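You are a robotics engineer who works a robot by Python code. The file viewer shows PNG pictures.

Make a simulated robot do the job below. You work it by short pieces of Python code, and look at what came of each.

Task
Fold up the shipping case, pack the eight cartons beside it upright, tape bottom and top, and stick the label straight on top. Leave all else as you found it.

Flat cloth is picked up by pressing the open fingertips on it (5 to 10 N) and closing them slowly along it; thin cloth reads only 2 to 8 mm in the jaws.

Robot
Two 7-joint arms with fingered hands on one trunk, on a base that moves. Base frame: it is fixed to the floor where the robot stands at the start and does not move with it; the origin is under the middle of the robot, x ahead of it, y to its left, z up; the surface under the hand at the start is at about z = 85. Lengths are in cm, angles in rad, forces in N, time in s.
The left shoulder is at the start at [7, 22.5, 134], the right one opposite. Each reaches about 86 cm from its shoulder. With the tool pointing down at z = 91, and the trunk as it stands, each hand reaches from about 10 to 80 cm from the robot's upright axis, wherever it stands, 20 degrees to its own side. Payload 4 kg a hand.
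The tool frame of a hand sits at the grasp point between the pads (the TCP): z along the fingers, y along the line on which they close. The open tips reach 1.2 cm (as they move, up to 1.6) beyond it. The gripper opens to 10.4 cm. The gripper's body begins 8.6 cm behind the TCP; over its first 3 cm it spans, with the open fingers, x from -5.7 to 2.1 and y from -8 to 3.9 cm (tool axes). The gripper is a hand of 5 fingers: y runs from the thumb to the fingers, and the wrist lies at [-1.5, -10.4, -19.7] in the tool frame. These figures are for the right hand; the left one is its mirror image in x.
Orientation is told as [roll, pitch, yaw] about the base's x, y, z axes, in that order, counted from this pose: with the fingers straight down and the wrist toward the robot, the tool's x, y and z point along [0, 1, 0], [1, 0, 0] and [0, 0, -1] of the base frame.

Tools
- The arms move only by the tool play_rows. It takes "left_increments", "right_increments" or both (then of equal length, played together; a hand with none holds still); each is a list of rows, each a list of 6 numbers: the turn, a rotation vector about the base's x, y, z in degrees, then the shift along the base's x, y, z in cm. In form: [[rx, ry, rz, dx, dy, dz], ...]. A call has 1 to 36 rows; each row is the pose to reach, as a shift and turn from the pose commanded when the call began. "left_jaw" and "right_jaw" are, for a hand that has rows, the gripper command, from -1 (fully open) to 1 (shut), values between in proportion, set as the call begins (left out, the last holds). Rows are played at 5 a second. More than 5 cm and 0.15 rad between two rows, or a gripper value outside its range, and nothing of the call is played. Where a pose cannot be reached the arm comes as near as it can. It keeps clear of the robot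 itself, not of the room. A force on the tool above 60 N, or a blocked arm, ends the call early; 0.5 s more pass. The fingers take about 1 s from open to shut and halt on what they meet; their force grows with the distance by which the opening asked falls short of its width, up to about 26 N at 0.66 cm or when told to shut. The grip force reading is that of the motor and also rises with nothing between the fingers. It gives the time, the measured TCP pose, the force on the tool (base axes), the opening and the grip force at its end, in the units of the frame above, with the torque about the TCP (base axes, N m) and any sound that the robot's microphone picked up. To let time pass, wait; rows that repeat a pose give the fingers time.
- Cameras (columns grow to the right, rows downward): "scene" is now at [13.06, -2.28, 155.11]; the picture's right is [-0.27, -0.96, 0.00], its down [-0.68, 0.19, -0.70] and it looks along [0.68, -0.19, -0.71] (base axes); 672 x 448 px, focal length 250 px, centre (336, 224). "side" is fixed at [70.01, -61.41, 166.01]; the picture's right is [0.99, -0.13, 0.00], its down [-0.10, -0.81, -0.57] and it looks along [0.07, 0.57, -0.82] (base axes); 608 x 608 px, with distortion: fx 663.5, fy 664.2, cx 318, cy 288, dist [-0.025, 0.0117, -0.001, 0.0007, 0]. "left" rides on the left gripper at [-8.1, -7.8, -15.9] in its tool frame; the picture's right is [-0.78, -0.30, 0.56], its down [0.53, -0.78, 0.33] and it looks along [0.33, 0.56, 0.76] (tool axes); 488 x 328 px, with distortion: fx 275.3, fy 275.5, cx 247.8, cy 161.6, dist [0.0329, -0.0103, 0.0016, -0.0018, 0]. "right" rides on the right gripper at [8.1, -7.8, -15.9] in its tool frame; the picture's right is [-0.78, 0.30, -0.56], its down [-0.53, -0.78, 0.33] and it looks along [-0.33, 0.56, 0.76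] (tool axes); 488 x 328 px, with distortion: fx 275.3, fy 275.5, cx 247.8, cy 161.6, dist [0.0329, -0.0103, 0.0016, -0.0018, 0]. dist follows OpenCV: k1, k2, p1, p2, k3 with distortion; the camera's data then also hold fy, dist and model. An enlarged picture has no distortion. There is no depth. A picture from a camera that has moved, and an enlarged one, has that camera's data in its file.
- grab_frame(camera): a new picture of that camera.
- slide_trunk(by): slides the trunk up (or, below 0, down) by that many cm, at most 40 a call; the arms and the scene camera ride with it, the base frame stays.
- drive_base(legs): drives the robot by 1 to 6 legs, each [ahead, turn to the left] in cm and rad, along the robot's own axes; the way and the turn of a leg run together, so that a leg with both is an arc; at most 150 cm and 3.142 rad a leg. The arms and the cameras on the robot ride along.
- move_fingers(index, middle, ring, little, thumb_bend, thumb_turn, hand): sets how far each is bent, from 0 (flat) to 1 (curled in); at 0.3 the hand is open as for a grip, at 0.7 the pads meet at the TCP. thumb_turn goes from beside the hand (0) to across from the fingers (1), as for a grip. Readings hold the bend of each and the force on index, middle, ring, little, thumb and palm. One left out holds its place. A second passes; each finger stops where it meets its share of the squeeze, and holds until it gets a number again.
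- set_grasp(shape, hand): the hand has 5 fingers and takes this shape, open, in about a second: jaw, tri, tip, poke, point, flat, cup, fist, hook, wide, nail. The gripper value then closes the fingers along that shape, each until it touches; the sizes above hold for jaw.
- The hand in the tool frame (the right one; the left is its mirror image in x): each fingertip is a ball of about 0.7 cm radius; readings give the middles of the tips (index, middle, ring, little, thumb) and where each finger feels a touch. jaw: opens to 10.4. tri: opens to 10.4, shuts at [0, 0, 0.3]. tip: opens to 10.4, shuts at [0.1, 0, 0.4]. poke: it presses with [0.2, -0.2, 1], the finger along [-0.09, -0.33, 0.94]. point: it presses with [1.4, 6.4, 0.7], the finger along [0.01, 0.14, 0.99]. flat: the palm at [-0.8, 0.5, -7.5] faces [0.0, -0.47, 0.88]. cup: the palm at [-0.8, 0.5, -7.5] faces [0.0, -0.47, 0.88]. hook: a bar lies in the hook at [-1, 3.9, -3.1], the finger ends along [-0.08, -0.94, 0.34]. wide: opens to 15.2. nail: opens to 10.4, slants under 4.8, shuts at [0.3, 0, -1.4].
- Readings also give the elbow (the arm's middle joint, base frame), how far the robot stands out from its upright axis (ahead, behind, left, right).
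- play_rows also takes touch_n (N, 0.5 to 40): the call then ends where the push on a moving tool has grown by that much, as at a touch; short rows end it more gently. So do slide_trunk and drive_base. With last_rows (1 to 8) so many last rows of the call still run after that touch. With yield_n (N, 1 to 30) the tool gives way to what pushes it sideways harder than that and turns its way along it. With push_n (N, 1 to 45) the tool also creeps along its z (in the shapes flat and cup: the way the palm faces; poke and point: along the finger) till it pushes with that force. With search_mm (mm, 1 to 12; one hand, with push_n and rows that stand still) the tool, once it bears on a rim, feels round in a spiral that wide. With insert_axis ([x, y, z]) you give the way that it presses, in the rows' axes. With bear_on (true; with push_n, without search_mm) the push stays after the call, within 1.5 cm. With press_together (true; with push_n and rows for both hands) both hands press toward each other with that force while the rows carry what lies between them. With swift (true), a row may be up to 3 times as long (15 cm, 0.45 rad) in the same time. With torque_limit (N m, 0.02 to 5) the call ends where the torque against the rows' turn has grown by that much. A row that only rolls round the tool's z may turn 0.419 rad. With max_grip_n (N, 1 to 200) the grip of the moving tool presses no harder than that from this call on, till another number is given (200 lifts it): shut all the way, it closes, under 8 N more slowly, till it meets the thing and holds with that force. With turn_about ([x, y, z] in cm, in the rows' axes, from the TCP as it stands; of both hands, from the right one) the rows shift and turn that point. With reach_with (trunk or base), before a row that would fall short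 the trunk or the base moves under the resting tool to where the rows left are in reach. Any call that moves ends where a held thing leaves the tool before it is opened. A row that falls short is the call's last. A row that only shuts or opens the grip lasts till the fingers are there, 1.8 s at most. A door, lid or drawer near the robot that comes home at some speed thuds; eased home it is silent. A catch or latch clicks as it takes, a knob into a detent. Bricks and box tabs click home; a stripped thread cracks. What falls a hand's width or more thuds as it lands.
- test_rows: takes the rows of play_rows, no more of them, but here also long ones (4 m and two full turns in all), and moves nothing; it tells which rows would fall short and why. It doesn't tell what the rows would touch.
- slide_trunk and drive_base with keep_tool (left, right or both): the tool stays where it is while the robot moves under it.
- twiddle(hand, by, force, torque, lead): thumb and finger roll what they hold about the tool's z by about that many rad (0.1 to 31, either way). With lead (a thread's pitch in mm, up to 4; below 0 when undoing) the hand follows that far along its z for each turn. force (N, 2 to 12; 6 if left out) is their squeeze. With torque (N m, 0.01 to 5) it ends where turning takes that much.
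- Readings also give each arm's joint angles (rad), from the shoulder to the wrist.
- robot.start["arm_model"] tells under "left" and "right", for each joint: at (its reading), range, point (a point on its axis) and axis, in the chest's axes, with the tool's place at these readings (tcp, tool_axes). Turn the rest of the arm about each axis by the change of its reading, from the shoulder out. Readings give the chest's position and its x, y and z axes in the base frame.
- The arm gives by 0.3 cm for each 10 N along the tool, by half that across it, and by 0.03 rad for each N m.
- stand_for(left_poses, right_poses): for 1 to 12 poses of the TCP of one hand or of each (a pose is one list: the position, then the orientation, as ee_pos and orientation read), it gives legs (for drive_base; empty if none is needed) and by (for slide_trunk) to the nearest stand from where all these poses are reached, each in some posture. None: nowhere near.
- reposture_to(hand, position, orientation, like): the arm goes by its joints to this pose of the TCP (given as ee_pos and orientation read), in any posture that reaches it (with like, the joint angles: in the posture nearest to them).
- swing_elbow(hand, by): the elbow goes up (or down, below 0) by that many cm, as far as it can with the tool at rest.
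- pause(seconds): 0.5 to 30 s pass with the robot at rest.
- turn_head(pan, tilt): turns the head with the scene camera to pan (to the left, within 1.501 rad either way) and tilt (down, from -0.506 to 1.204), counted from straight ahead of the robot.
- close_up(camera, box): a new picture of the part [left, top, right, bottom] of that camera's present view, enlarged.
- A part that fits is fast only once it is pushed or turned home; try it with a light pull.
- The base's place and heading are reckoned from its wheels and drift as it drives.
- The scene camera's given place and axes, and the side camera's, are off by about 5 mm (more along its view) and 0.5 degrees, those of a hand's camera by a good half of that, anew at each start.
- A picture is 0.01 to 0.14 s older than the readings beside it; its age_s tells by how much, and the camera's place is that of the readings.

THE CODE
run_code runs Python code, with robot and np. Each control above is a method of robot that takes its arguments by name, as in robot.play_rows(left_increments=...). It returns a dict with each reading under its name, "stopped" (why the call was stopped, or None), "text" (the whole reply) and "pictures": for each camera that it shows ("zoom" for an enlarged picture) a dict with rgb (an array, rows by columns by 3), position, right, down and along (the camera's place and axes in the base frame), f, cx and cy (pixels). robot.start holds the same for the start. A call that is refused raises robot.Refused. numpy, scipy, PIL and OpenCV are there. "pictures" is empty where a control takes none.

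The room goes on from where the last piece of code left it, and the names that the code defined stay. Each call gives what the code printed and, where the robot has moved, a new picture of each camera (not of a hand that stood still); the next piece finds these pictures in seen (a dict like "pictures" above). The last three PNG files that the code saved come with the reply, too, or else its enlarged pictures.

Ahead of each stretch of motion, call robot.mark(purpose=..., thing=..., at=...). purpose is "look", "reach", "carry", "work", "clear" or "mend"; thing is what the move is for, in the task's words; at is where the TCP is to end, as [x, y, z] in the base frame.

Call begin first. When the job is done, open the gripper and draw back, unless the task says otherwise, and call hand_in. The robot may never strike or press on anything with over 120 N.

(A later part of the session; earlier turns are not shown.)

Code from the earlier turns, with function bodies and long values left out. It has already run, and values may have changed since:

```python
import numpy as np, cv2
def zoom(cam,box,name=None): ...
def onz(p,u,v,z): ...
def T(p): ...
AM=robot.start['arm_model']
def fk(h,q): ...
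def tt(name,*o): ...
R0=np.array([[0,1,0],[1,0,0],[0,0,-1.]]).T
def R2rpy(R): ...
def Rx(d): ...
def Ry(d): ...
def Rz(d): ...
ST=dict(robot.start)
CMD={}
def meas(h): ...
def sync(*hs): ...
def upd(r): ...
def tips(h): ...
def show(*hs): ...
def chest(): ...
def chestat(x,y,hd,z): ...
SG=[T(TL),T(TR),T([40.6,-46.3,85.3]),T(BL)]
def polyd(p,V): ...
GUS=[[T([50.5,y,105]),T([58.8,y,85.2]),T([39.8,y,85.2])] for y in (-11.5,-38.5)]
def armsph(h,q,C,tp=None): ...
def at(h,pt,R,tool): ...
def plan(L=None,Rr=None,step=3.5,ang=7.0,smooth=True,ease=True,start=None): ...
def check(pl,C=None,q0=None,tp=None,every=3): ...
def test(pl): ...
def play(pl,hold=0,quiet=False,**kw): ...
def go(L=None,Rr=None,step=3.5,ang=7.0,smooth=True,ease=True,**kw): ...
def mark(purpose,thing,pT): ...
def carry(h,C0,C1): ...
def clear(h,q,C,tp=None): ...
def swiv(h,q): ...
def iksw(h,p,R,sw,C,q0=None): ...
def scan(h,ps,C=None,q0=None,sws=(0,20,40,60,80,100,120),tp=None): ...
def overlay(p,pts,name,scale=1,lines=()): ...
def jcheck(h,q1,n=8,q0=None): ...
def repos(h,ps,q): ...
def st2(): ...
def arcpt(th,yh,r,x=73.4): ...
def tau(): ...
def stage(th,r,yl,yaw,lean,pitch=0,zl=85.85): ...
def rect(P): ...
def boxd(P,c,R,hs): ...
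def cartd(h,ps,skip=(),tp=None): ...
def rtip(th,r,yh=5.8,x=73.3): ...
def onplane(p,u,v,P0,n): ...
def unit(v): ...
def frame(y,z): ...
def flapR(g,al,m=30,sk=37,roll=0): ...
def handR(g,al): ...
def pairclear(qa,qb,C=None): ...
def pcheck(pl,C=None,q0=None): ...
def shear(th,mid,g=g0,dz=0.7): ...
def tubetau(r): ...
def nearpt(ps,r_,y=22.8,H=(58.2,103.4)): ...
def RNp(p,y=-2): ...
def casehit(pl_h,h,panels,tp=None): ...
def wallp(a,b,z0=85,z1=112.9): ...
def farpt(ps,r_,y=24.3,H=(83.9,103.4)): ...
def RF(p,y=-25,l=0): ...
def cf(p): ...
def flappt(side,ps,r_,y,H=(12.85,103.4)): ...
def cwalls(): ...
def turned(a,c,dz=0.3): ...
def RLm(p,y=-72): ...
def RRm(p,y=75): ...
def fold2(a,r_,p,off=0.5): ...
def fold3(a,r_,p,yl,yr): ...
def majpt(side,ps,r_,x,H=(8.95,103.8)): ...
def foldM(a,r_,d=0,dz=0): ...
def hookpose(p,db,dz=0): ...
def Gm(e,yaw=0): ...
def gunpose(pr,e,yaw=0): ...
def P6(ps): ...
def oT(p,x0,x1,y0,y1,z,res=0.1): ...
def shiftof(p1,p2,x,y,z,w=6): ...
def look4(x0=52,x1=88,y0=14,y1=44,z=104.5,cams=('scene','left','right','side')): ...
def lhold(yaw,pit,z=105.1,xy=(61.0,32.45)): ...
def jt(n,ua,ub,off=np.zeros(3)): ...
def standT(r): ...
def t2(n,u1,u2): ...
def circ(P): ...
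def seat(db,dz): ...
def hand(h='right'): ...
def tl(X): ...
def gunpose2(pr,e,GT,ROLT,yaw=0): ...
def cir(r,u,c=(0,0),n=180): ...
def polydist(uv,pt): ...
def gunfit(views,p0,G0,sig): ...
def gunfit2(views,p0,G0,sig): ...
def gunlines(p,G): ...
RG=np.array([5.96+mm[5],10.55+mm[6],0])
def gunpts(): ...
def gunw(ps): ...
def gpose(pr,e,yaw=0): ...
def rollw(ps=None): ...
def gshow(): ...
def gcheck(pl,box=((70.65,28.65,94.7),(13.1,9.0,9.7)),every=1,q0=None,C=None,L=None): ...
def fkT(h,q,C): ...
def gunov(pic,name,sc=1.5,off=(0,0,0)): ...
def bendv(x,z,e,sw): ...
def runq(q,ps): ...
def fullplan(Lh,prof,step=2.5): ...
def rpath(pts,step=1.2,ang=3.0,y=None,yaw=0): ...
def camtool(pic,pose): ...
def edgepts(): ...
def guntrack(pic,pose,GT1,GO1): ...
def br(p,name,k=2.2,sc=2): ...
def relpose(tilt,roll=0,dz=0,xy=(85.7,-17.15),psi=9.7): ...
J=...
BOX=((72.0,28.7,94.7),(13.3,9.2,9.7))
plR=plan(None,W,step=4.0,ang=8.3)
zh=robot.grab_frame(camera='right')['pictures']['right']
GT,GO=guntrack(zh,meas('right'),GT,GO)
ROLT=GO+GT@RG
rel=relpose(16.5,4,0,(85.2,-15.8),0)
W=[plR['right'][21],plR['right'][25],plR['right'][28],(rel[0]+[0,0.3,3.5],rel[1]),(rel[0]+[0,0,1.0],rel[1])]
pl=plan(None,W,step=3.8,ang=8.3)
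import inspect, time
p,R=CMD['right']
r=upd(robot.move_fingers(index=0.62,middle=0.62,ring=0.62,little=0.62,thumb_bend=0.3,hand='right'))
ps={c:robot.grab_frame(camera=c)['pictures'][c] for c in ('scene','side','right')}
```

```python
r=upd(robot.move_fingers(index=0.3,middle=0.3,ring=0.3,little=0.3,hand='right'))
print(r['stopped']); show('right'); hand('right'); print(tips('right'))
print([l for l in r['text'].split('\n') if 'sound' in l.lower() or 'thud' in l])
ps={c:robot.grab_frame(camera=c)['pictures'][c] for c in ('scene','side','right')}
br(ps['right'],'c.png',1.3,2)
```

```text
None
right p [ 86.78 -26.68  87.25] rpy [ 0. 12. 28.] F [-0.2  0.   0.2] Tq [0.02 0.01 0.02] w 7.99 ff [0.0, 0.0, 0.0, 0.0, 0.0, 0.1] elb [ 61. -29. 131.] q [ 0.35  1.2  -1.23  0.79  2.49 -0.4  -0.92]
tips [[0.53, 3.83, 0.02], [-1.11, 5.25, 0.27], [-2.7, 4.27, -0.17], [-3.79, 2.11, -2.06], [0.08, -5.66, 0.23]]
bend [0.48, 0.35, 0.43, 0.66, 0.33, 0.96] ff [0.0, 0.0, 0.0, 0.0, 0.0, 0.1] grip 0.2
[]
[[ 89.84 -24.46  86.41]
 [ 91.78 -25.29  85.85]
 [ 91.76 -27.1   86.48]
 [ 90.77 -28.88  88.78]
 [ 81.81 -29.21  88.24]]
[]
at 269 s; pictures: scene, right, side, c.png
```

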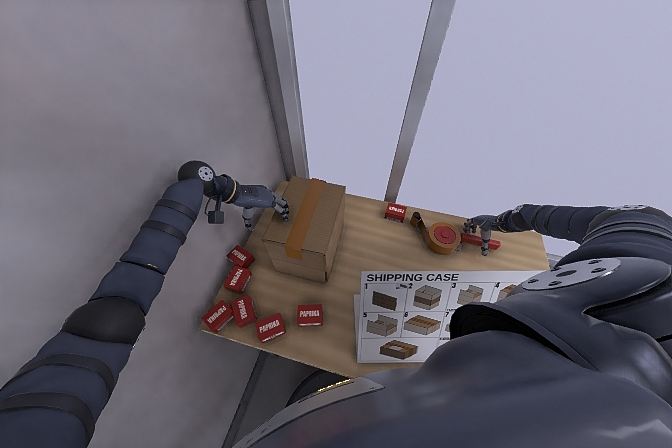

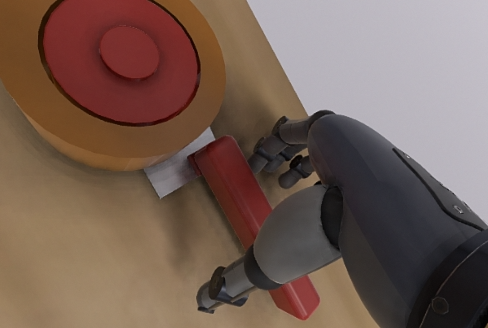

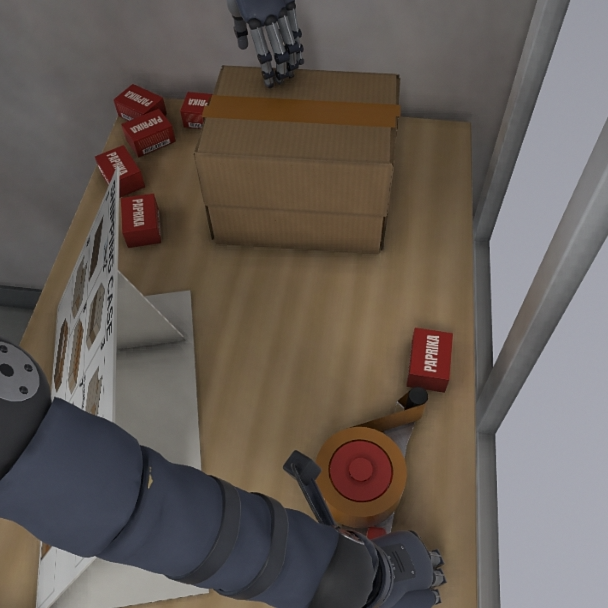

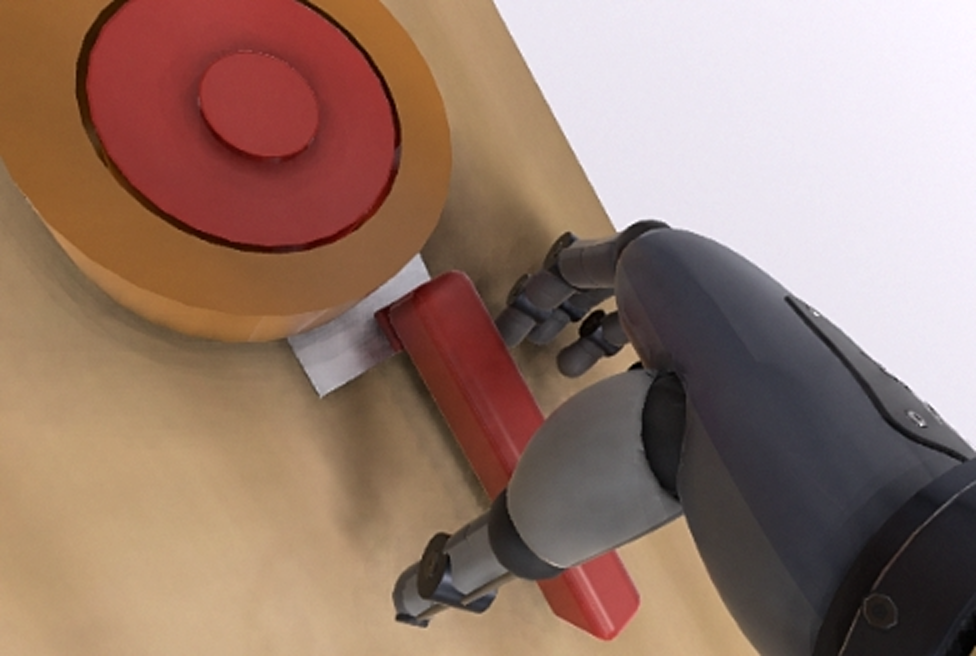

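```python
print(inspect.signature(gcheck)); 
import dis
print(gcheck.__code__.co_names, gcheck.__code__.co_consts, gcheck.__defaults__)
print('range',np.array(AM['right']['range']).round(2)); print(np.array(AM['left']['range']).round(2))
print('GT',GT.round(3),'GO',GO.round(2),'RG',RG,'ROLT',ROLT.round(2))
print(chest())
pp,RR,P,Ax=fk('right',np.array(ST['right_joint angles'])); print('flange axis in tool',(RR.T@Ax[6]).round(3),'wrist',(RR.T@(P[5]-pp)).round(2),'lens',np.linalg.norm(P[3]-P[1]),np.linalg.norm(P[5]-P[3]))
print(ST['text'])
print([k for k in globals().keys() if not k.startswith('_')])
```

```text
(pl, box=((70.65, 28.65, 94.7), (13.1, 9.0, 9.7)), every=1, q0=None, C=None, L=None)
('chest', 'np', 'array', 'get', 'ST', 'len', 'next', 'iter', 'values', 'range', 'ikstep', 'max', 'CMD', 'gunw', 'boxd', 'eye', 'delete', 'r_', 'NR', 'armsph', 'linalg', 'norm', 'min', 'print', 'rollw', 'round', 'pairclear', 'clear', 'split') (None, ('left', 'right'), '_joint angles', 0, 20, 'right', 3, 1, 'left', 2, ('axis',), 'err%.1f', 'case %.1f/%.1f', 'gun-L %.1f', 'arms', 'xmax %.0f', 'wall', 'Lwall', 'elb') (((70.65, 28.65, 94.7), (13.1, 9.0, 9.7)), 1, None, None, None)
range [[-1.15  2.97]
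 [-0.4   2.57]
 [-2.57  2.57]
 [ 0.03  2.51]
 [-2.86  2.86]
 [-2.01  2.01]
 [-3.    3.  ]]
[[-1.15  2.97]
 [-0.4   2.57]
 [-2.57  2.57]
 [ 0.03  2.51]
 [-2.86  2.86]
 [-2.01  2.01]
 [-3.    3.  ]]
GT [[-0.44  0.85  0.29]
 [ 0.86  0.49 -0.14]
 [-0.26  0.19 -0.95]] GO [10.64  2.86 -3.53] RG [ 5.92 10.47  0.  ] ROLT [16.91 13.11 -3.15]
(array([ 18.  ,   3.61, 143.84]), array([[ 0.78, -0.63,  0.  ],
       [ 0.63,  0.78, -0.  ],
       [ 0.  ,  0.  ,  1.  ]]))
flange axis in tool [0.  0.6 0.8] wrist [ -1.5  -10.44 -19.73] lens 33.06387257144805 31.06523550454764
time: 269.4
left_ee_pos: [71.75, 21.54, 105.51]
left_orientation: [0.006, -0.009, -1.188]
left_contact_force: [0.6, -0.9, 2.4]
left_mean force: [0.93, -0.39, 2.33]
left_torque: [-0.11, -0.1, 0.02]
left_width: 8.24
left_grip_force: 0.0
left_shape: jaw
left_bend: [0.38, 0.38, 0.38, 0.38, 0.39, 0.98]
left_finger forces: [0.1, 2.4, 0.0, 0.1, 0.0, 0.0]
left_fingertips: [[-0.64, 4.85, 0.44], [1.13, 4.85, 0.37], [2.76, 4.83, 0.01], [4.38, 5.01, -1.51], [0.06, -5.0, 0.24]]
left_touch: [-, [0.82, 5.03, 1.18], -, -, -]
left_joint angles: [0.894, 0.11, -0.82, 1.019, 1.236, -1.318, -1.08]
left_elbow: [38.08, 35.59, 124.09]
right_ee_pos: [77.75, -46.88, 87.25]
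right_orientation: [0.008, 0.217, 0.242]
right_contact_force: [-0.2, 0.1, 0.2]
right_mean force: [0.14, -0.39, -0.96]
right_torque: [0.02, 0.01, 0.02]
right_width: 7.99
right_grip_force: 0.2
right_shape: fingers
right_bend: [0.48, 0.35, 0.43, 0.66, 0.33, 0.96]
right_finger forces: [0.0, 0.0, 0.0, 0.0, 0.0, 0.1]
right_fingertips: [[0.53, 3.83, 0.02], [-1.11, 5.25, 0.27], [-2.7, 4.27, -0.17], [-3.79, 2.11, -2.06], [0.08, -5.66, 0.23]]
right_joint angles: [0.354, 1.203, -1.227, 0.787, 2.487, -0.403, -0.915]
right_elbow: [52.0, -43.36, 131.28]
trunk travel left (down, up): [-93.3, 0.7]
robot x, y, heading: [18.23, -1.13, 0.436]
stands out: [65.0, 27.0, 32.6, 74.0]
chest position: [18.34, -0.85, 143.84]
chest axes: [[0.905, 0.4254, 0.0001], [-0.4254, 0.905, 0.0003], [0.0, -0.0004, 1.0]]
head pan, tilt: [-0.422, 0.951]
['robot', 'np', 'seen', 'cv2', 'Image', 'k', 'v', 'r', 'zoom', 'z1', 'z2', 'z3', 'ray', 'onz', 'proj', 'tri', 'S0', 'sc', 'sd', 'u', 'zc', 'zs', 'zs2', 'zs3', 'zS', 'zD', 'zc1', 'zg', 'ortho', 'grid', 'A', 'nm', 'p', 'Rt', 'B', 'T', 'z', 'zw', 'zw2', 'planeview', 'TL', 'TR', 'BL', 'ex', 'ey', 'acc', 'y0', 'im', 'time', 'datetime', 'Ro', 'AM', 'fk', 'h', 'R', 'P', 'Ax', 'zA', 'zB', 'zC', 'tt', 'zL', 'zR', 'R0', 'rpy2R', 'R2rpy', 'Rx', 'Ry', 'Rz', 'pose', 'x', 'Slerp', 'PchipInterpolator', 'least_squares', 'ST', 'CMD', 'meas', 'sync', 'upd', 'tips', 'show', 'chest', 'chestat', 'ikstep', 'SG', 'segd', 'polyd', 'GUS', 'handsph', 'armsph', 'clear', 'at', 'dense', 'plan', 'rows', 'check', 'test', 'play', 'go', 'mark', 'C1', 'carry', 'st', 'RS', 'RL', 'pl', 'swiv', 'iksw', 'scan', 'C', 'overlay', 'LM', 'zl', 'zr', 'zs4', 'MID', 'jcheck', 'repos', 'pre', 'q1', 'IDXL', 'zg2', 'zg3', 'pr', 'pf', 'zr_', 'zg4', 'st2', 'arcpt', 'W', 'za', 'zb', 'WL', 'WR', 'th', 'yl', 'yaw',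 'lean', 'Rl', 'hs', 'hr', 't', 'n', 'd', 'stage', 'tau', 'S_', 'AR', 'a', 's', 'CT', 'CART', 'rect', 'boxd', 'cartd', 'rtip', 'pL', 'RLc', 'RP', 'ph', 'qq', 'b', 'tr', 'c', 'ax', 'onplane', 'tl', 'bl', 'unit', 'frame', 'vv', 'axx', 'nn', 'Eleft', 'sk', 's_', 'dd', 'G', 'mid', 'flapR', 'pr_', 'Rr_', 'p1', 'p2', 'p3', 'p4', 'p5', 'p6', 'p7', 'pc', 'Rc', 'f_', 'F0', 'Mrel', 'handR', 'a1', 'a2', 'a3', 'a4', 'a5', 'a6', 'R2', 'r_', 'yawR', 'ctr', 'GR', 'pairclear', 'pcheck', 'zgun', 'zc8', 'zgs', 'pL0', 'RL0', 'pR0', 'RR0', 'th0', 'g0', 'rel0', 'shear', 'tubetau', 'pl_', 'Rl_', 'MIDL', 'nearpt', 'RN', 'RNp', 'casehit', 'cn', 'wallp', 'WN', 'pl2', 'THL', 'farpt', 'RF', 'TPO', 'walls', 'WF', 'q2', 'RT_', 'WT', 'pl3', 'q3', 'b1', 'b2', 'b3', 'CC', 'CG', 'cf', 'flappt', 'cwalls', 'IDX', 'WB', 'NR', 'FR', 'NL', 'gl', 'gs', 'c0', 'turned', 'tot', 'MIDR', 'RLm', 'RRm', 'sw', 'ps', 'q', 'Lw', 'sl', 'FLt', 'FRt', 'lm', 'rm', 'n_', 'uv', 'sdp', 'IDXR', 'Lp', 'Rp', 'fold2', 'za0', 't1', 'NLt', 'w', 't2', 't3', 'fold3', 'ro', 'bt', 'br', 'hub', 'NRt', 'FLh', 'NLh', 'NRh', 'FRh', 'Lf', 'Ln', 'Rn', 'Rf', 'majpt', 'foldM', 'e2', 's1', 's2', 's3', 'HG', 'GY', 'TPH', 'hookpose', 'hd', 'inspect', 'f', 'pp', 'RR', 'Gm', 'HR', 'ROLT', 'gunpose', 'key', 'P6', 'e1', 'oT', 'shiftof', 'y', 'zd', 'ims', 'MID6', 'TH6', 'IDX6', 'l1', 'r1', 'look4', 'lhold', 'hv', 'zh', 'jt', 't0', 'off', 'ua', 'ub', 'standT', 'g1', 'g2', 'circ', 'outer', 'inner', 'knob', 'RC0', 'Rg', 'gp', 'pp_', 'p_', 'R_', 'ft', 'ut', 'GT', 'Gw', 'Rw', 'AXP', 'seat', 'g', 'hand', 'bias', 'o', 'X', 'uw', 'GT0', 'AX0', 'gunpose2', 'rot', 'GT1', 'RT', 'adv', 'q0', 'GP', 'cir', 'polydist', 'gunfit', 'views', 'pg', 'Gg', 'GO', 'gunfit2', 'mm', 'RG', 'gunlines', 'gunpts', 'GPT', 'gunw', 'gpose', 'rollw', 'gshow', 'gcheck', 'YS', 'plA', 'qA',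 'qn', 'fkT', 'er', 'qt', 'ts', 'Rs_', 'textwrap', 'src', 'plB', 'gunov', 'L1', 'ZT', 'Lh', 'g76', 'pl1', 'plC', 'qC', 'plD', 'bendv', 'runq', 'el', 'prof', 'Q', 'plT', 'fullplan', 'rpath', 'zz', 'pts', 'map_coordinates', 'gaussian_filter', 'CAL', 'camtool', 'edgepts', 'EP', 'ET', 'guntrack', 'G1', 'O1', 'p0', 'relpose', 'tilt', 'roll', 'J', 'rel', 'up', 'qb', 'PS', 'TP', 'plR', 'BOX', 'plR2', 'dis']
at 269 s; pictures: none, as the robot has not moved
```

```python
def toppath(xc,yc,zt=95.5):
    xf,xn=xc+13.3,xc-13.3
    return rpath([(xf+1.2,zt-5.5,83),(xf+1.2,zt,80),(xf,zt+1.2,74),(xf-7,zt+1.2,62),(xn,zt+1.2,31),(xn-1.2,zt,31),(xn-1.2,zt-6,31),(xn-1.2,zt-6,57)],step=3,ang=8,y=yc)
TPG=np.array([[0.6,-0.49,-3.82],[-0.83,-0.9,-4.31],[-2.52,-1.07,-4.72],[-4.22,-0.27,-5.48],[-0.37,-3.18,0.55]])
def signclear(h,q,C,tp):
    P,r=armsph(h,q,C,tp); ds=np.min([polyd(P,SG)]+[polyd(P,g) for g in GUS],0)-r; return ds.min(),ds.argmin()
C=chest()
for xc,yc in [(72,29),(72,33),(76,29),(76,33),(80,31)]:
    ps=toppath(xc,yc)
    for sw in (80,100,116):
        q=np.array((1.3,0.6,-1.5,0.8,-0.6,1.1,-0.3)); out=[]
        for i,p_ in enumerate(ps):
            q,e=iksw('right',*p_,sw,C,q); d,k=signclear('right',q,C,TPG); out.append((d,k,e,i))
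        o=min(out); print(xc,yc,'sw',sw,'min sign %.1f part %d at %d/%d'%(o[0],o[1],o[3],len(ps)),'maxerr %.2f'%max(a[2] for a in out),'err0 %.2f'%out[0][2],q.round(1))
```

```text
72 29 sw 80 min sign 1.7 part 7 at 15/18 maxerr 0.28 err0 0.00 [ 0.7  0.6 -1.4  2.1 -2.8  0.7  1.3]
72 29 sw 100 min sign 7.2 part 15 at 17/18 maxerr 0.28 err0 0.00 [ 1.   0.6 -1.7  2.1 -2.8  0.7  1.5]
72 29 sw 116 min sign 4.9 part 18 at 16/18 maxerr 0.00 err0 0.00 [ 1.5  0.3 -2.4  2.1 -0.3 -0.9 -0.6]
72 33 sw 80 min sign 5.4 part 13 at 16/18 maxerr 0.29 err0 0.00 [ 0.8  0.5 -1.5  1.9 -2.8  0.7  1.4]
72 33 sw 100 min sign 8.8 part 14 at 17/18 maxerr 0.27 err0 0.00 [ 1.1  0.5 -1.8  1.9 -2.8  0.7  1.6]
72 33 sw 116 min sign 8.8 part 18 at 16/18 maxerr 0.00 err0 0.00 [ 1.5  0.3 -2.3  2.  -0.3 -0.8 -0.6]
76 29 sw 80 min sign 2.0 part 7 at 15/18 maxerr 0.32 err0 0.01 [ 0.7  0.7 -1.4  2.  -2.8  0.6  1.3]
76 29 sw 100 min sign 5.5 part 14 at 15/18 maxerr 0.29 err0 0.01 [ 1.   0.7 -1.7  2.  -2.8  0.6  1.5]
76 29 sw 116 min sign 4.8 part 18 at 15/18 maxerr 0.06 err0 0.01 [ 1.5  0.5 -2.3  2.  -0.4 -0.7 -0.6]
76 33 sw 80 min sign 3.6 part 13 at 15/18 maxerr 0.32 err0 0.06 [ 0.9  0.6 -1.5  1.9 -2.8  0.6  1.4]
76 33 sw 100 min sign 8.0 part 14 at 16/18 maxerr 0.27 err0 0.06 [ 1.1  0.6 -1.7  1.9 -2.8  0.6  1.6]
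76 33 sw 116 min sign 8.4 part 14 at 15/18 maxerr 0.06 err0 0.06 [ 1.5  0.4 -2.3  1.9 -0.3 -0.7 -0.6]
80 31 sw 80 min sign -0.1 part 14 at 14/18 maxerr 0.28 err0 0.16 [ 0.9  0.7 -1.5  1.9 -2.8  0.5  1.3]
80 31 sw 100 min sign 5.5 part 15 at 15/18 maxerr 0.33 err0 0.16 [ 1.1  0.7 -1.7  1.9 -2.8  0.5  1.5]
80 31 sw 116 min sign 5.3 part 14 at 14/18 maxerr 0.16 err0 0.16 [ 1.5  0.5 -2.3  1.9 -0.4 -0.6 -0.6]
at 269 s; pictures: none, as the robot has not moved
```

```python
zs=zoom('scene',[190,235,340,350],'a.png')
zd=zoom('side',[85,70,265,260],'b.png')
zsh=zoom('scene',[355,270,465,365],'c.png')
print(zs['rgb'].shape,zd['rgb'].shape,zsh['rgb'].shape)
```

```text
(448, 672, 3) (608, 608, 3) (448, 672, 3)
at 269 s; pictures: a.png, b.png, c.png
```

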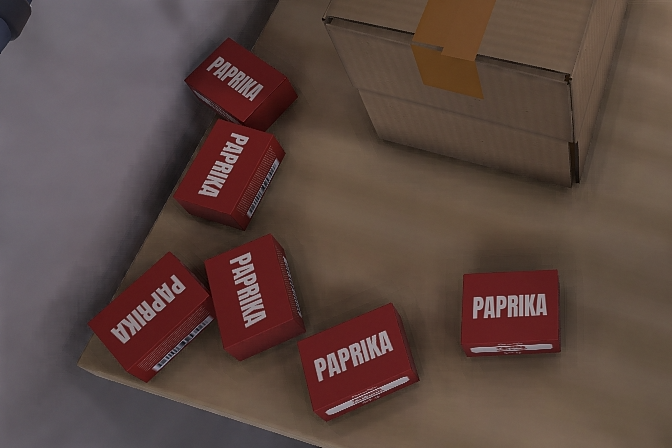

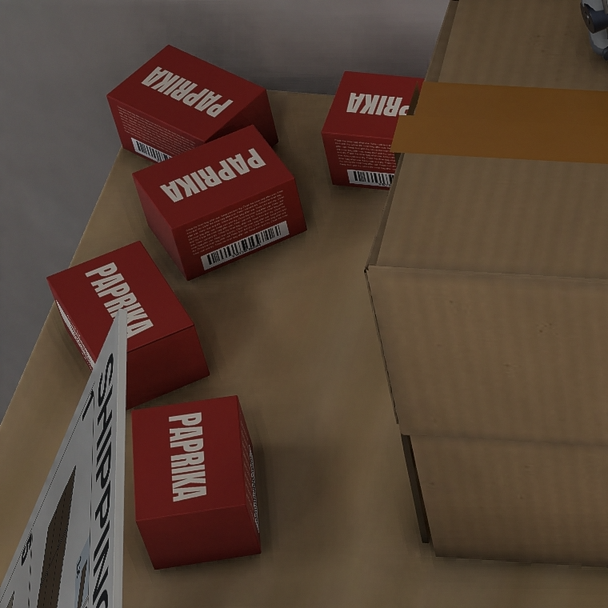

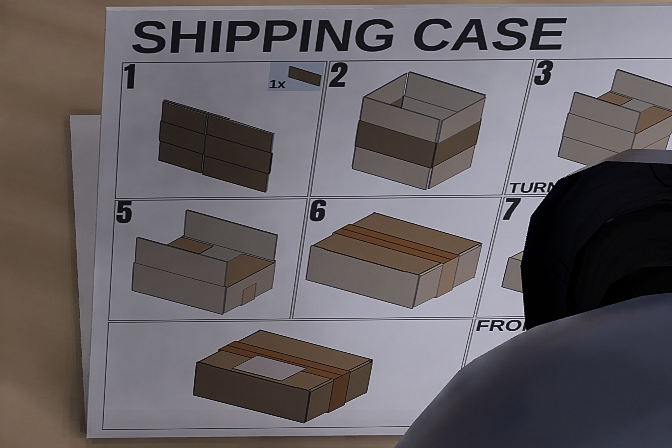

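```python
def cfit(p,uv,z):
    P=np.array([T(onz(p,u,v,z)) for u,v in uv]); c=P.mean(0)
    e1=(P[1]-P[0]+P[2]-P[3])/2; e2=(P[3]-P[0]+P[2]-P[1])/2
    if np.linalg.norm(e1)<np.linalg.norm(e2): e1,e2=e2,e1
    a1=np.degrees(np.arctan2(e1[1],e1[0]))%180; a2=(np.degrees(np.arctan2(e2[1],e2[0]))+90)%180
    return c[:2].round(2),round(np.linalg.norm(e1),2),round(np.linalg.norm(e2),2),round(a1,1),round(a2,1)
CS={'c3':[(228,39),(288,76),(243,117),(186,81)],'c2':[(219,119),(271,134),(230,214),(174,196)],'c1':[(168,251),(209,295),(131,371),(89,322)],'c4':[(205,263),(272,234),(296,317),(224,348)],'c5':[(297,344),(390,302),(413,370),(313,414)],'c6':[(463,274),(558,269),(560,340),(461,341)]}
for k,v in CS.items(): print(k,cfit(zs,v,89.0),cfit(zs,v,89.5)[0])
CD={'c1':[(168,46),(266,90),(205,141),(107,95)],'c4':[(133,173),(251,125),(295,178),(170,230)],'c6':[(132,410),(237,396),(248,504),(136,521)]}
for k,v in CD.items(): print('side',k,cfit(zd,v,89.0),cfit(zd,v,89.5)[0])
tt('c6 corner',(zs,463,274),(zd,237,396)); tt('c6 corner',(zs,558,269),(zd,248,504)); tt('c1',(zs,168,251),(zd,266,90)); tt('c4',(zs,205,263),(zd,251,125))
print(T(onz(zs,79,366,85)),T(onz(zs,277,0,85)))
zc=zoom('scene',[250,165,360,290],'a.png')
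zc2=zoom('side',[185,50,415,265],'b.png')
```

```text
c3 (array([59.8 , 50.53]), np.float64(6.85), np.float64(4.95), np.float64(73.7), np.float64(69.9)) [59.6  50.25]
c2 (array([52.27, 47.69]), np.float64(7.09), np.float64(4.95), np.float64(179.2), np.float64(178.2)) [52.11 47.43]
c1 (array([40.44, 47.5 ]), np.float64(6.93), np.float64(5.27), np.float64(155.7), np.float64(155.0)) [40.36 47.24]
c4 (array([43.66, 40.99]), np.float64(6.95), np.float64(5.27), np.float64(40.5), np.float64(40.2)) [43.56 40.77]
c5 (array([41.23, 31.39]), np.float64(7.2), np.float64(5.23), np.float64(129.4), np.float64(129.3)) [41.15 31.24]
c6 (array([47.65, 21.53]), np.float64(7.25), np.float64(5.07), np.float64(106.8), np.float64(108.4)) [47.52 21.44]
side c1 (array([40.02, 47.73]), np.float64(7.13), np.float64(5.03), np.float64(154.4), np.float64(153.9)) [40.3  47.14]
side c4 (array([43.27, 41.24]), np.float64(7.12), np.float64(5.18), np.float64(40.4), np.float64(39.7)) [43.53 40.7 ]
side c6 (array([47.38, 21.63]), np.float64(7.15), np.float64(5.17), np.float64(108.4), np.float64(107.7)) [47.61 21.21]
c6 corner [48.82 25.67 89.2 ] [0.08, 0.08]
c6 corner [51.1  18.85 89.25] [0.0, 0.0]
c1 [44.56 48.16 89.34] [0.1, 0.1]
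c4 [44.5  44.98 89.46] [0.0, 0.0]
[35.82 52.56 85.  ] [70.11 53.   85.  ]
at 269 s; pictures: a.png, b.png
```

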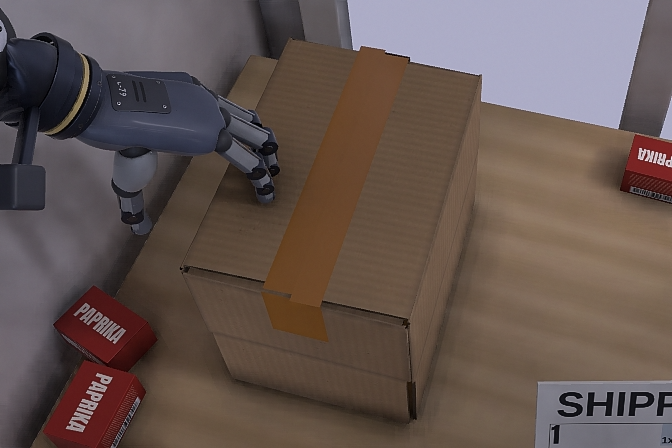

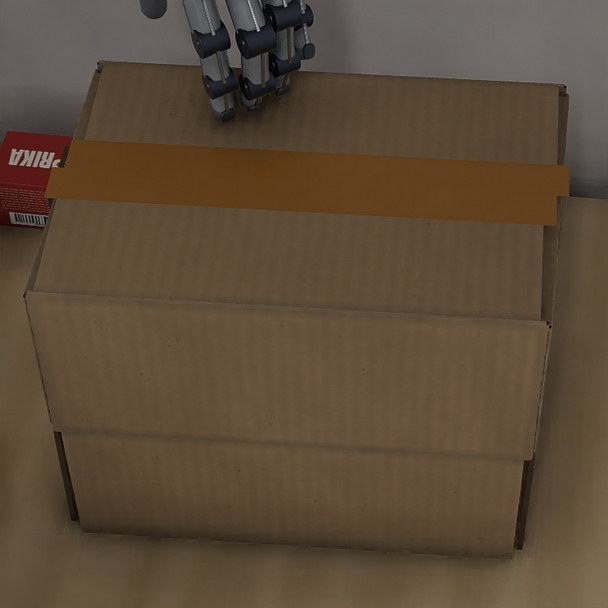

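```python
K={}
K['NL']=tt('NL',(zc,182,269),(zc2,97,65)); K['NR']=tt('NR',(zc,409,323),(zc2,24,294)); K['FR']=tt('FR',(zc,482,75),(zc2,551,324)); K['FL']=tt('FL',(zc,291,39),(zc2,568,87))
tt('crease NR',(zc,412,382),(zc2,54,431)); tt('foot NR',(zc,418,416),(zc2,83,532))
print('len',np.linalg.norm(K['FR']-K['NR']),np.linalg.norm(K['FL']-K['NL']),'wid',np.linalg.norm(K['NL']-K['NR']),np.linalg.norm(K['FL']-K['FR']))
for a,b in(('NR','FR'),('NL','FL'),('NR','NL'),('FR','FL')): d=K[b]-K[a]; print(a,b,np.degrees(np.arctan2(d[1],d[0])).round(1))
print('left tips',tips('left'))
print(T(onz(zc2,83,532,85)),T(onz(zc2,514,557,85)))
```

```text
NL [ 59.09  37.76 104.74] [0.11, 0.11]
NR [ 59.11  19.53 104.7 ] [0.13, 0.13]
FR [ 85.25  20.41 104.66] [0.01, 0.01]
FL [ 85.21  38.82 104.65] [0.03, 0.03]
crease NR [59.12 19.66 94.4 ] [0.11, 0.11]
foot NR [59.71 19.53 85.88] [0.15, 0.15]
len 26.15927139687474 26.142505120675136 wid 18.226735127455214 18.408775118053672
NR FR 1.9
NL FL 2.3
NR NL 90.1
FR FL 90.1
left tips [[ 66.74  33.95 105.11]
 [ 68.17  34.99 105.19]
 [ 69.48  35.97 105.56]
 [ 70.88  36.78 107.09]
 [ 61.52  42.34 105.23]]
[59.37 20.06 85.  ] [84.87 21.17 85.  ]
at 269 s; pictures: none, as the robot has not moved
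```

```python
FT=unit(np.array([0,.882,.471])); NT=np.array([0,-FT[2],FT[1]]); HF=np.array([[1,0,0],FT,NT]).T
def flatR(h,th,tilt=0,yaw=0):
    s=1 if h=='right' else -1; t=np.radians(th); k=np.radians(tilt)
    f0=np.array([np.cos(t),0,-np.sin(t)]); n0=np.array([0,s,0.])
    f=f0*np.cos(k)+n0*np.sin(k); n=n0*np.cos(k)-f0*np.sin(k)
    return Rz(yaw)@np.array([np.cross(f,n),f,n]).T@HF.T
PT={'right':np.array([-1.1,9.3,-0.7]),'left':np.array([1.1,9.3,-0.7])}
TPF={'right':np.array([[1.2,10.3,-2.2],[-1.1,9.3,-0.7],[-3,10.1,-2.3],[-5,8.3,-3.3],[4.2,3,-5]])}; TPF['left']=TPF['right']*[-1,1,1]
TH={'left':50,'right':85}; TI={'left':0,'right':5}
def pivot(x,z,yc,yaw,gap):
    d=Rz(yaw)@np.array([0,1.,0]); c=np.array([x,yc,z])
    return {h:at(h,c+d*s*(9.15+0.7+gap),flatR(h,TH[h],TI[h],yaw),PT[h]) for h,s in(('left',1),('right',-1))}
sync()
C0=chest(); BX=(25.5,8.3,25); C1=chestat(*BX,143.84)
def ride(ps,Ca,Cb): M=Cb[1]@Ca[1].T; return Cb[0]+M@(ps[0]-Ca[0]),M@ps[1]
pL,RL=CMD['left']; pR,RR_=CMD['right']
L1=[(pL+[-1,0,3],RL),(pL+[-8,1.5,7],RL)]
R1=[(pR+[0,0,9],RR_),(np.array([80,-8,113.]),Rz(50)@Ry(15)@R0)]
pl0=plan(L1,R1); q=check(pl0,C0,every=3)
st={h:ride(pl0[h][-1],C0,C1) for h in pl0}
print({h:(st[h][0].round(1),np.degrees(R2rpy(st[h][1])).round(0)) for h in st})
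for h in ('left','right'): print(h,np.degrees(R2rpy(flatR(h,TH[h],TI[h]))).round(0))
W=[pivot(66,108,28.6,2.1,3),pivot(63,95.6,28.6,2.1,1)]
pl1=plan([w['left'] for w in W],[w['right'] for w in W],start=st); q=check(pl1,C1,q,TPF,every=2)
W=[pivot(66.5,110.5,31,0,0),pivot(69.7,108.7,31,0,0),pivot(82,105.5,31,0,0),pivot(89,99,31,0,0),pivot(83,93.8,31,0,0)]
pl2=plan([w['left'] for w in W],[w['right'] for w in W],start={h:pl1[h][-1] for h in pl1}); q2=check(pl2,C1,q,TPF,every=2)
```

```text
l 0 [ 64.  38. 106.] err 0.0 0.0 sign 27.9(27) wall 2.5(17) elb [ 28.  44. 124.] [ 0.9  0.1 -0.8  1.   1.2 -1.3 -1.1]
l 3 [ 63.  38. 109.] err 0.0 0.0 sign 26.8(27) wall 2.5(17) elb [ 27.  45. 124.] [ 0.9  0.2 -0.8  1.2  1.2 -1.4 -1. ]
l 6 [ 60.  39. 111.] err 0.0 0.0 sign 26.2(27) wall 1.8(7) elb [ 25.  47. 124.] [ 0.9  0.2 -0.8  1.3  1.3 -1.4 -0.9]
l 9 [ 57.  40. 112.] err 0.0 0.0 sign 26.0(27) wall 0.3(7) elb [ 22.  48. 124.] [ 0.8  0.3 -0.8  1.5  1.3 -1.5 -0.9]
l 10 [ 56.  40. 113.] err 0.0 0.0 sign 26.1(27) wall 0.1(7) elb [ 21.  48. 123.] [ 0.8  0.3 -0.8  1.5  1.3 -1.5 -0.9]
r 0 [ 87. -27.  89.] err 0.0 0.0 sign 7.6(13) wall 57.9(0) elb [ 61. -30. 133.] [ 0.4  1.3 -1.3  0.9  2.5 -0.4 -0.9]
r 3 [ 87. -26.  99.] err 0.0 0.0 sign 14.2(18) wall 57.9(0) elb [ 60. -34. 141.] [ 0.5  1.5 -1.3  1.2  2.2 -0.4 -0.6]
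r 6 [ 85. -21. 107.] err 0.0 0.0 sign 16.4(31) wall 57.9(0) elb [ 58. -35. 146.] [ 0.6  1.7 -1.2  1.5  1.9 -0.6 -0.3]
r 9 [ 81. -10. 112.] err 0.0 0.0 sign 15.6(31) wall 57.9(0) elb [ 58. -35. 146.] [ 0.7  1.7 -1.   1.8  1.6 -0.8  0. ]
r 10 [ 80.  -8. 113.] err 0.0 0.0 sign 15.6(31) wall 56.8(18) elb [ 59. -35. 145.] [ 0.7  1.6 -1.   1.9  1.5 -0.8  0.1]
{'left': (array([ 71.6,  33.9, 112.5]), array([  0.,  -1., -68.])), 'right': (array([ 82.8, -18.2, 113. ]), array([-0., 15., 36.]))}
left [-61.  43.  40.]
right [ 13.  66. -78.]
l 0 [ 71.  34. 113.] err 0.0 0.0 sign 25.4(27) wall -2.4(7) elb [ 40.  51. 123.] [ 0.8  0.4 -0.7  1.5  1.3 -1.5 -0.8]
l 2 [ 71.  35. 113.] err 0.0 0.0 sign 27.0(31) wall -2.7(7) elb [ 39.  51. 123.] [ 0.8  0.4 -0.7  1.5  1.3 -1.5 -0.6]
l 4 [ 70.  35. 114.] err 0.0 0.0 sign 28.4(31) wall -3.0(7) elb [ 37.  52. 122.] [ 0.7  0.4 -0.6  1.5  1.3 -1.4 -0.4]
l 6 [ 69.  36. 114.] err 0.0 0.0 sign 29.7(31) wall -3.3(7) elb [ 36.  52. 121.] [ 0.7  0.4 -0.6  1.6  1.3 -1.4 -0.2]
l 8 [ 69.  36. 114.] err 0.0 0.0 sign 31.0(31) wall -3.5(7) elb [ 34.  52. 120.] [ 0.6  0.5 -0.5  1.6  1.3 -1.4 -0. ]
l 10 [ 68.  36. 114.] err 0.0 0.0 sign 32.0(31) wall -3.6(7) elb [ 32.  52. 120.] [ 0.6  0.5 -0.5  1.7  1.3 -1.4  0.2]
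l 12 [ 67.  36. 115.] err 0.0 0.0 sign 32.5(26) wall -3.5(7) elb [ 29.  52. 119.] [ 0.5  0.5 -0.4  1.8  1.3 -1.3  0.5]
l 14 [ 65.  36. 115.] err 0.0 0.0 sign 32.1(26) wall -3.2(7) elb [ 27.  52. 118.] [ 0.4  0.5 -0.4  1.8  1.2 -1.3  0.7]
l 16 [ 64.  36. 115.] err 0.0 0.0 sign 31.6(26) wall -2.7(7) elb [ 24.  51. 117.] [ 0.3  0.6 -0.3  1.9  1.2 -1.3  0.9]
l 18 [ 63.  36. 115.] err 0.0 0.0 sign 31.2(26) wall -1.8(7) elb [ 22.  50. 117.] [ 0.2  0.6 -0.3  2.   1.1 -1.3  1.2]
l 20 [ 62.  36. 115.] err 0.0 0.0 sign 30.8(26) wall -0.7(7) elb [ 20.  49. 116.] [ 0.1  0.6 -0.2  2.1  1.  -1.3  1.5]
l 22 [ 61.  36. 112.] err 0.0 0.0 sign 29.6(26) wall 0.6(7) elb [ 18.  48. 115.] [ 0.   0.5 -0.2  2.1  1.  -1.3  1.5]
l 24 [ 59.  35. 104.] err 0.0 0.0 sign 27.6(26) wall 3.5(7) elb [ 15.  45. 115.] [-0.1  0.5 -0.3  2.   0.9 -1.1  1.3]
l 25 [ 59.  34. 102.] err 0.0 0.0 sign 27.4(26) wall 3.9(17) elb [ 14.  44. 114.] [-0.1  0.5 -0.3  2.   0.9 -1.   1.3]
r 0 [ 82. -17. 113.] err 0.0 0.0 sign 18.7(26) wall 57.7(0) elb [ 56. -39. 145.] [ 0.7  1.6 -1.   1.9  1.5 -0.9  0.2]
r 2 [ 81. -11. 114.] err 0.0 0.0 sign 19.7(26) wall 57.7(0) elb [ 58. -38. 142.] [ 0.7  1.5 -0.9  1.9  1.4 -1.   0.5]
r 4 [ 79.  -6. 115.] err 0.0 0.0 sign 20.4(26) wall 53.2(18) elb [ 60. -36. 140.] [ 0.7  1.4 -0.9  2.   1.4 -1.1  0.8]
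r 6 [ 78.  -2. 115.] err 0.0 0.0 sign 20.8(26) wall 49.5(18) elb [ 61. -35. 138.] [ 0.8  1.3 -0.9  2.   1.3 -1.2  1.1]
r 8 [ 76.   3. 116.] err 0.0 0.0 sign 19.3(7) wall 46.5(18) elb [ 63. -33. 136.] [ 0.8  1.2 -0.9  2.1  1.3 -1.3  1.4]
r 10 [ 75.   7. 116.] err 0.0 0.0 sign 17.5(7) wall 44.4(18) elb [ 64. -32. 135.] [ 0.8  1.2 -0.9  2.1  1.3 -1.3  1.7]
r 12 [ 73.  10. 116.] err 0.0 0.0 sign 16.0(7) wall 42.9(18) elb [ 65. -30. 133.] [ 0.8  1.1 -0.9  2.1  1.3 -1.3  2. ]
r 14 [ 72.  13. 116.] err 0.0 0.0 sign 14.4(7) wall 42.1(18) elb [ 65. -29. 132.] [ 0.8  1.  -0.9  2.2  1.2 -1.3  2.2]
r 16 [ 70.  16. 116.] err 0.0 0.0 sign 12.8(7) wall 40.3(26) elb [ 65. -27. 130.] [ 0.7  1.  -0.9  2.2  1.2 -1.3  2.5]
r 18 [ 69.  18. 116.] err 0.0 0.0 sign 11.1(7) wall 38.5(26) elb [ 65. -26. 128.] [ 0.7  0.9 -0.9  2.3  1.1 -1.3  2.8]
r 20 [ 67.  20. 116.] err 0.0 0.01 sign 6.4(7) wall 37.2(26) elb [ 63. -24. 124.] [ 0.5  0.8 -0.8  2.3  1.  -1.4  3. ]
r 22 [ 66.  21. 114.] err 0.0 0.0 sign 2.0(7) wall 35.9(26) elb [ 59. -21. 118.] [ 0.3  0.6 -0.7  2.3  0.8 -1.5  3. ]
r 24 [ 64.  22. 106.] err 0.0 0.0 sign 2.6(9) wall 35.0(26) elb [ 55. -22. 117.] [ 0.2  0.6 -0.8  2.2  0.6 -1.3  2.9]
r 25 [ 64.  22. 104.] err 0.0 0.0 sign 2.1(10) wall 34.8(26) elb [ 54. -22. 116.] [ 0.2  0.6 -0.8  2.1  0.6 -1.3  2.9]
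l 0 [ 59.  35. 105.] err 0.0 0.0 sign 27.5(26) wall 3.2(7) elb [ 14.  45. 115.] [-0.1  0.5 -0.2  2.   0.9 -1.1  1.4]
l 2 [ 59.  35. 113.] err 0.0 0.0 sign 29.3(26) wall 0.4(7) elb [ 17.  48. 116.] [ 0.   0.6 -0.2  2.2  1.  -1.3  1.5]
l 4 [ 61.  36. 117.] err 0.0 0.0 sign 31.0(26) wall -1.1(7) elb [ 20.  50. 116.] [ 0.1  0.6 -0.2  2.2  1.  -1.4  1.6]
l 6 [ 65.  36. 116.] err 0.0 0.0 sign 31.2(26) wall -0.5(7) elb [ 24.  49. 116.] [ 0.2  0.5 -0.3  2.   1.  -1.4  1.5]
l 8 [ 71.  36. 114.] err 0.0 0.0 sign 32.5(26) wall 0.4(7) elb [ 29.  48. 116.] [ 0.4  0.4 -0.4  1.8  1.  -1.3  1.5]
l 10 [ 77.  36. 113.] err 0.0 0.0 sign 34.7(26) wall 1.5(7) elb [ 34.  47. 117.] [ 0.5  0.3 -0.4  1.6  0.9 -1.3  1.4]
l 12 [ 82.  36. 110.] err 0.0 0.0 sign 33.6(10) wall 1.9(17) elb [ 38.  45. 118.] [ 0.6  0.2 -0.4  1.3  0.9 -1.2  1.3]
l 14 [ 85.  36. 105.] err 0.0 0.0 sign 31.9(9) wall 1.9(17) elb [ 41.  44. 119.] [ 0.7  0.1 -0.5  1.   1.  -1.   1.1]
l 16 [ 81.  36. 101.] err 0.0 0.0 sign 32.2(10) wall 1.9(17) elb [ 37.  44. 117.] [ 0.5  0.2 -0.4  1.1  1.  -1.   1.1]
l 17 [ 79.  36. 101.] err 0.0 0.0 sign 32.6(11) wall 1.9(17) elb [ 35.  44. 116.] [ 0.5  0.2 -0.4  1.2  1.  -1.   1.1]
r 0 [ 64.  23. 107.] err 0.0 0.0 sign 2.4(9) wall 34.2(26) elb [ 55. -21. 116.] [ 0.2  0.6 -0.8  2.2  0.6 -1.3  2.9]
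r 2 [ 64.  24. 115.] err 0.0 0.0 sign -0.5(7) wall 32.5(26) elb [ 57. -16. 116.] [ 0.3  0.4 -0.7  2.3  0.7 -1.7  3. ]
r 4 [ 66.  25. 119.] err 0.0 0.0 sign -1.2(7) wall 31.5(26) elb [ 59. -12. 116.] [ 0.4  0.3 -0.6  2.3  0.7 -1.8  3. ]
r 6 [ 70.  25. 117.] err 0.0 0.0 sign -0.8(7) wall 31.4(26) elb [ 59. -13. 116.] [ 0.4  0.4 -0.6  2.2  0.7 -1.7  2.9]
r 8 [ 75.  25. 116.] err 0.0 0.0 sign 0.3(7) wall 31.4(26) elb [ 61. -13. 117.] [ 0.5  0.4 -0.5  2.   0.8 -1.6  2.8]
r 10 [ 81.  25. 114.] err 0.0 0.0 sign 2.0(7) wall 31.4(26) elb [ 63. -12. 119.] [ 0.6  0.4 -0.5  1.8  0.8 -1.6  2.6]
r 12 [ 87.  25. 111.] err 0.0 0.0 sign 3.6(7) wall 31.4(26) elb [ 64. -11. 120.] [ 0.6  0.4 -0.5  1.5  0.9 -1.4  2.5]
r 14 [ 89.  25. 107.] err 0.0 0.0 sign 3.9(7) wall 31.4(26) elb [ 64. -10. 120.] [ 0.6  0.3 -0.5  1.3  0.9 -1.3  2.3]
r 16 [ 85.  25. 103.] err 0.0 0.0 sign 0.5(7) wall 31.4(26) elb [ 61. -11. 117.] [ 0.5  0.3 -0.5  1.4  0.8 -1.3  2.4]
r 17 [ 83.  25. 102.] err 0.0 0.0 sign -0.5(7) wall 31.4(26) elb [ 60. -12. 117.] [ 0.5  0.4 -0.5  1.5  0.8 -1.3  2.4]
at 269 s; pictures: none, as the robot has not moved
```

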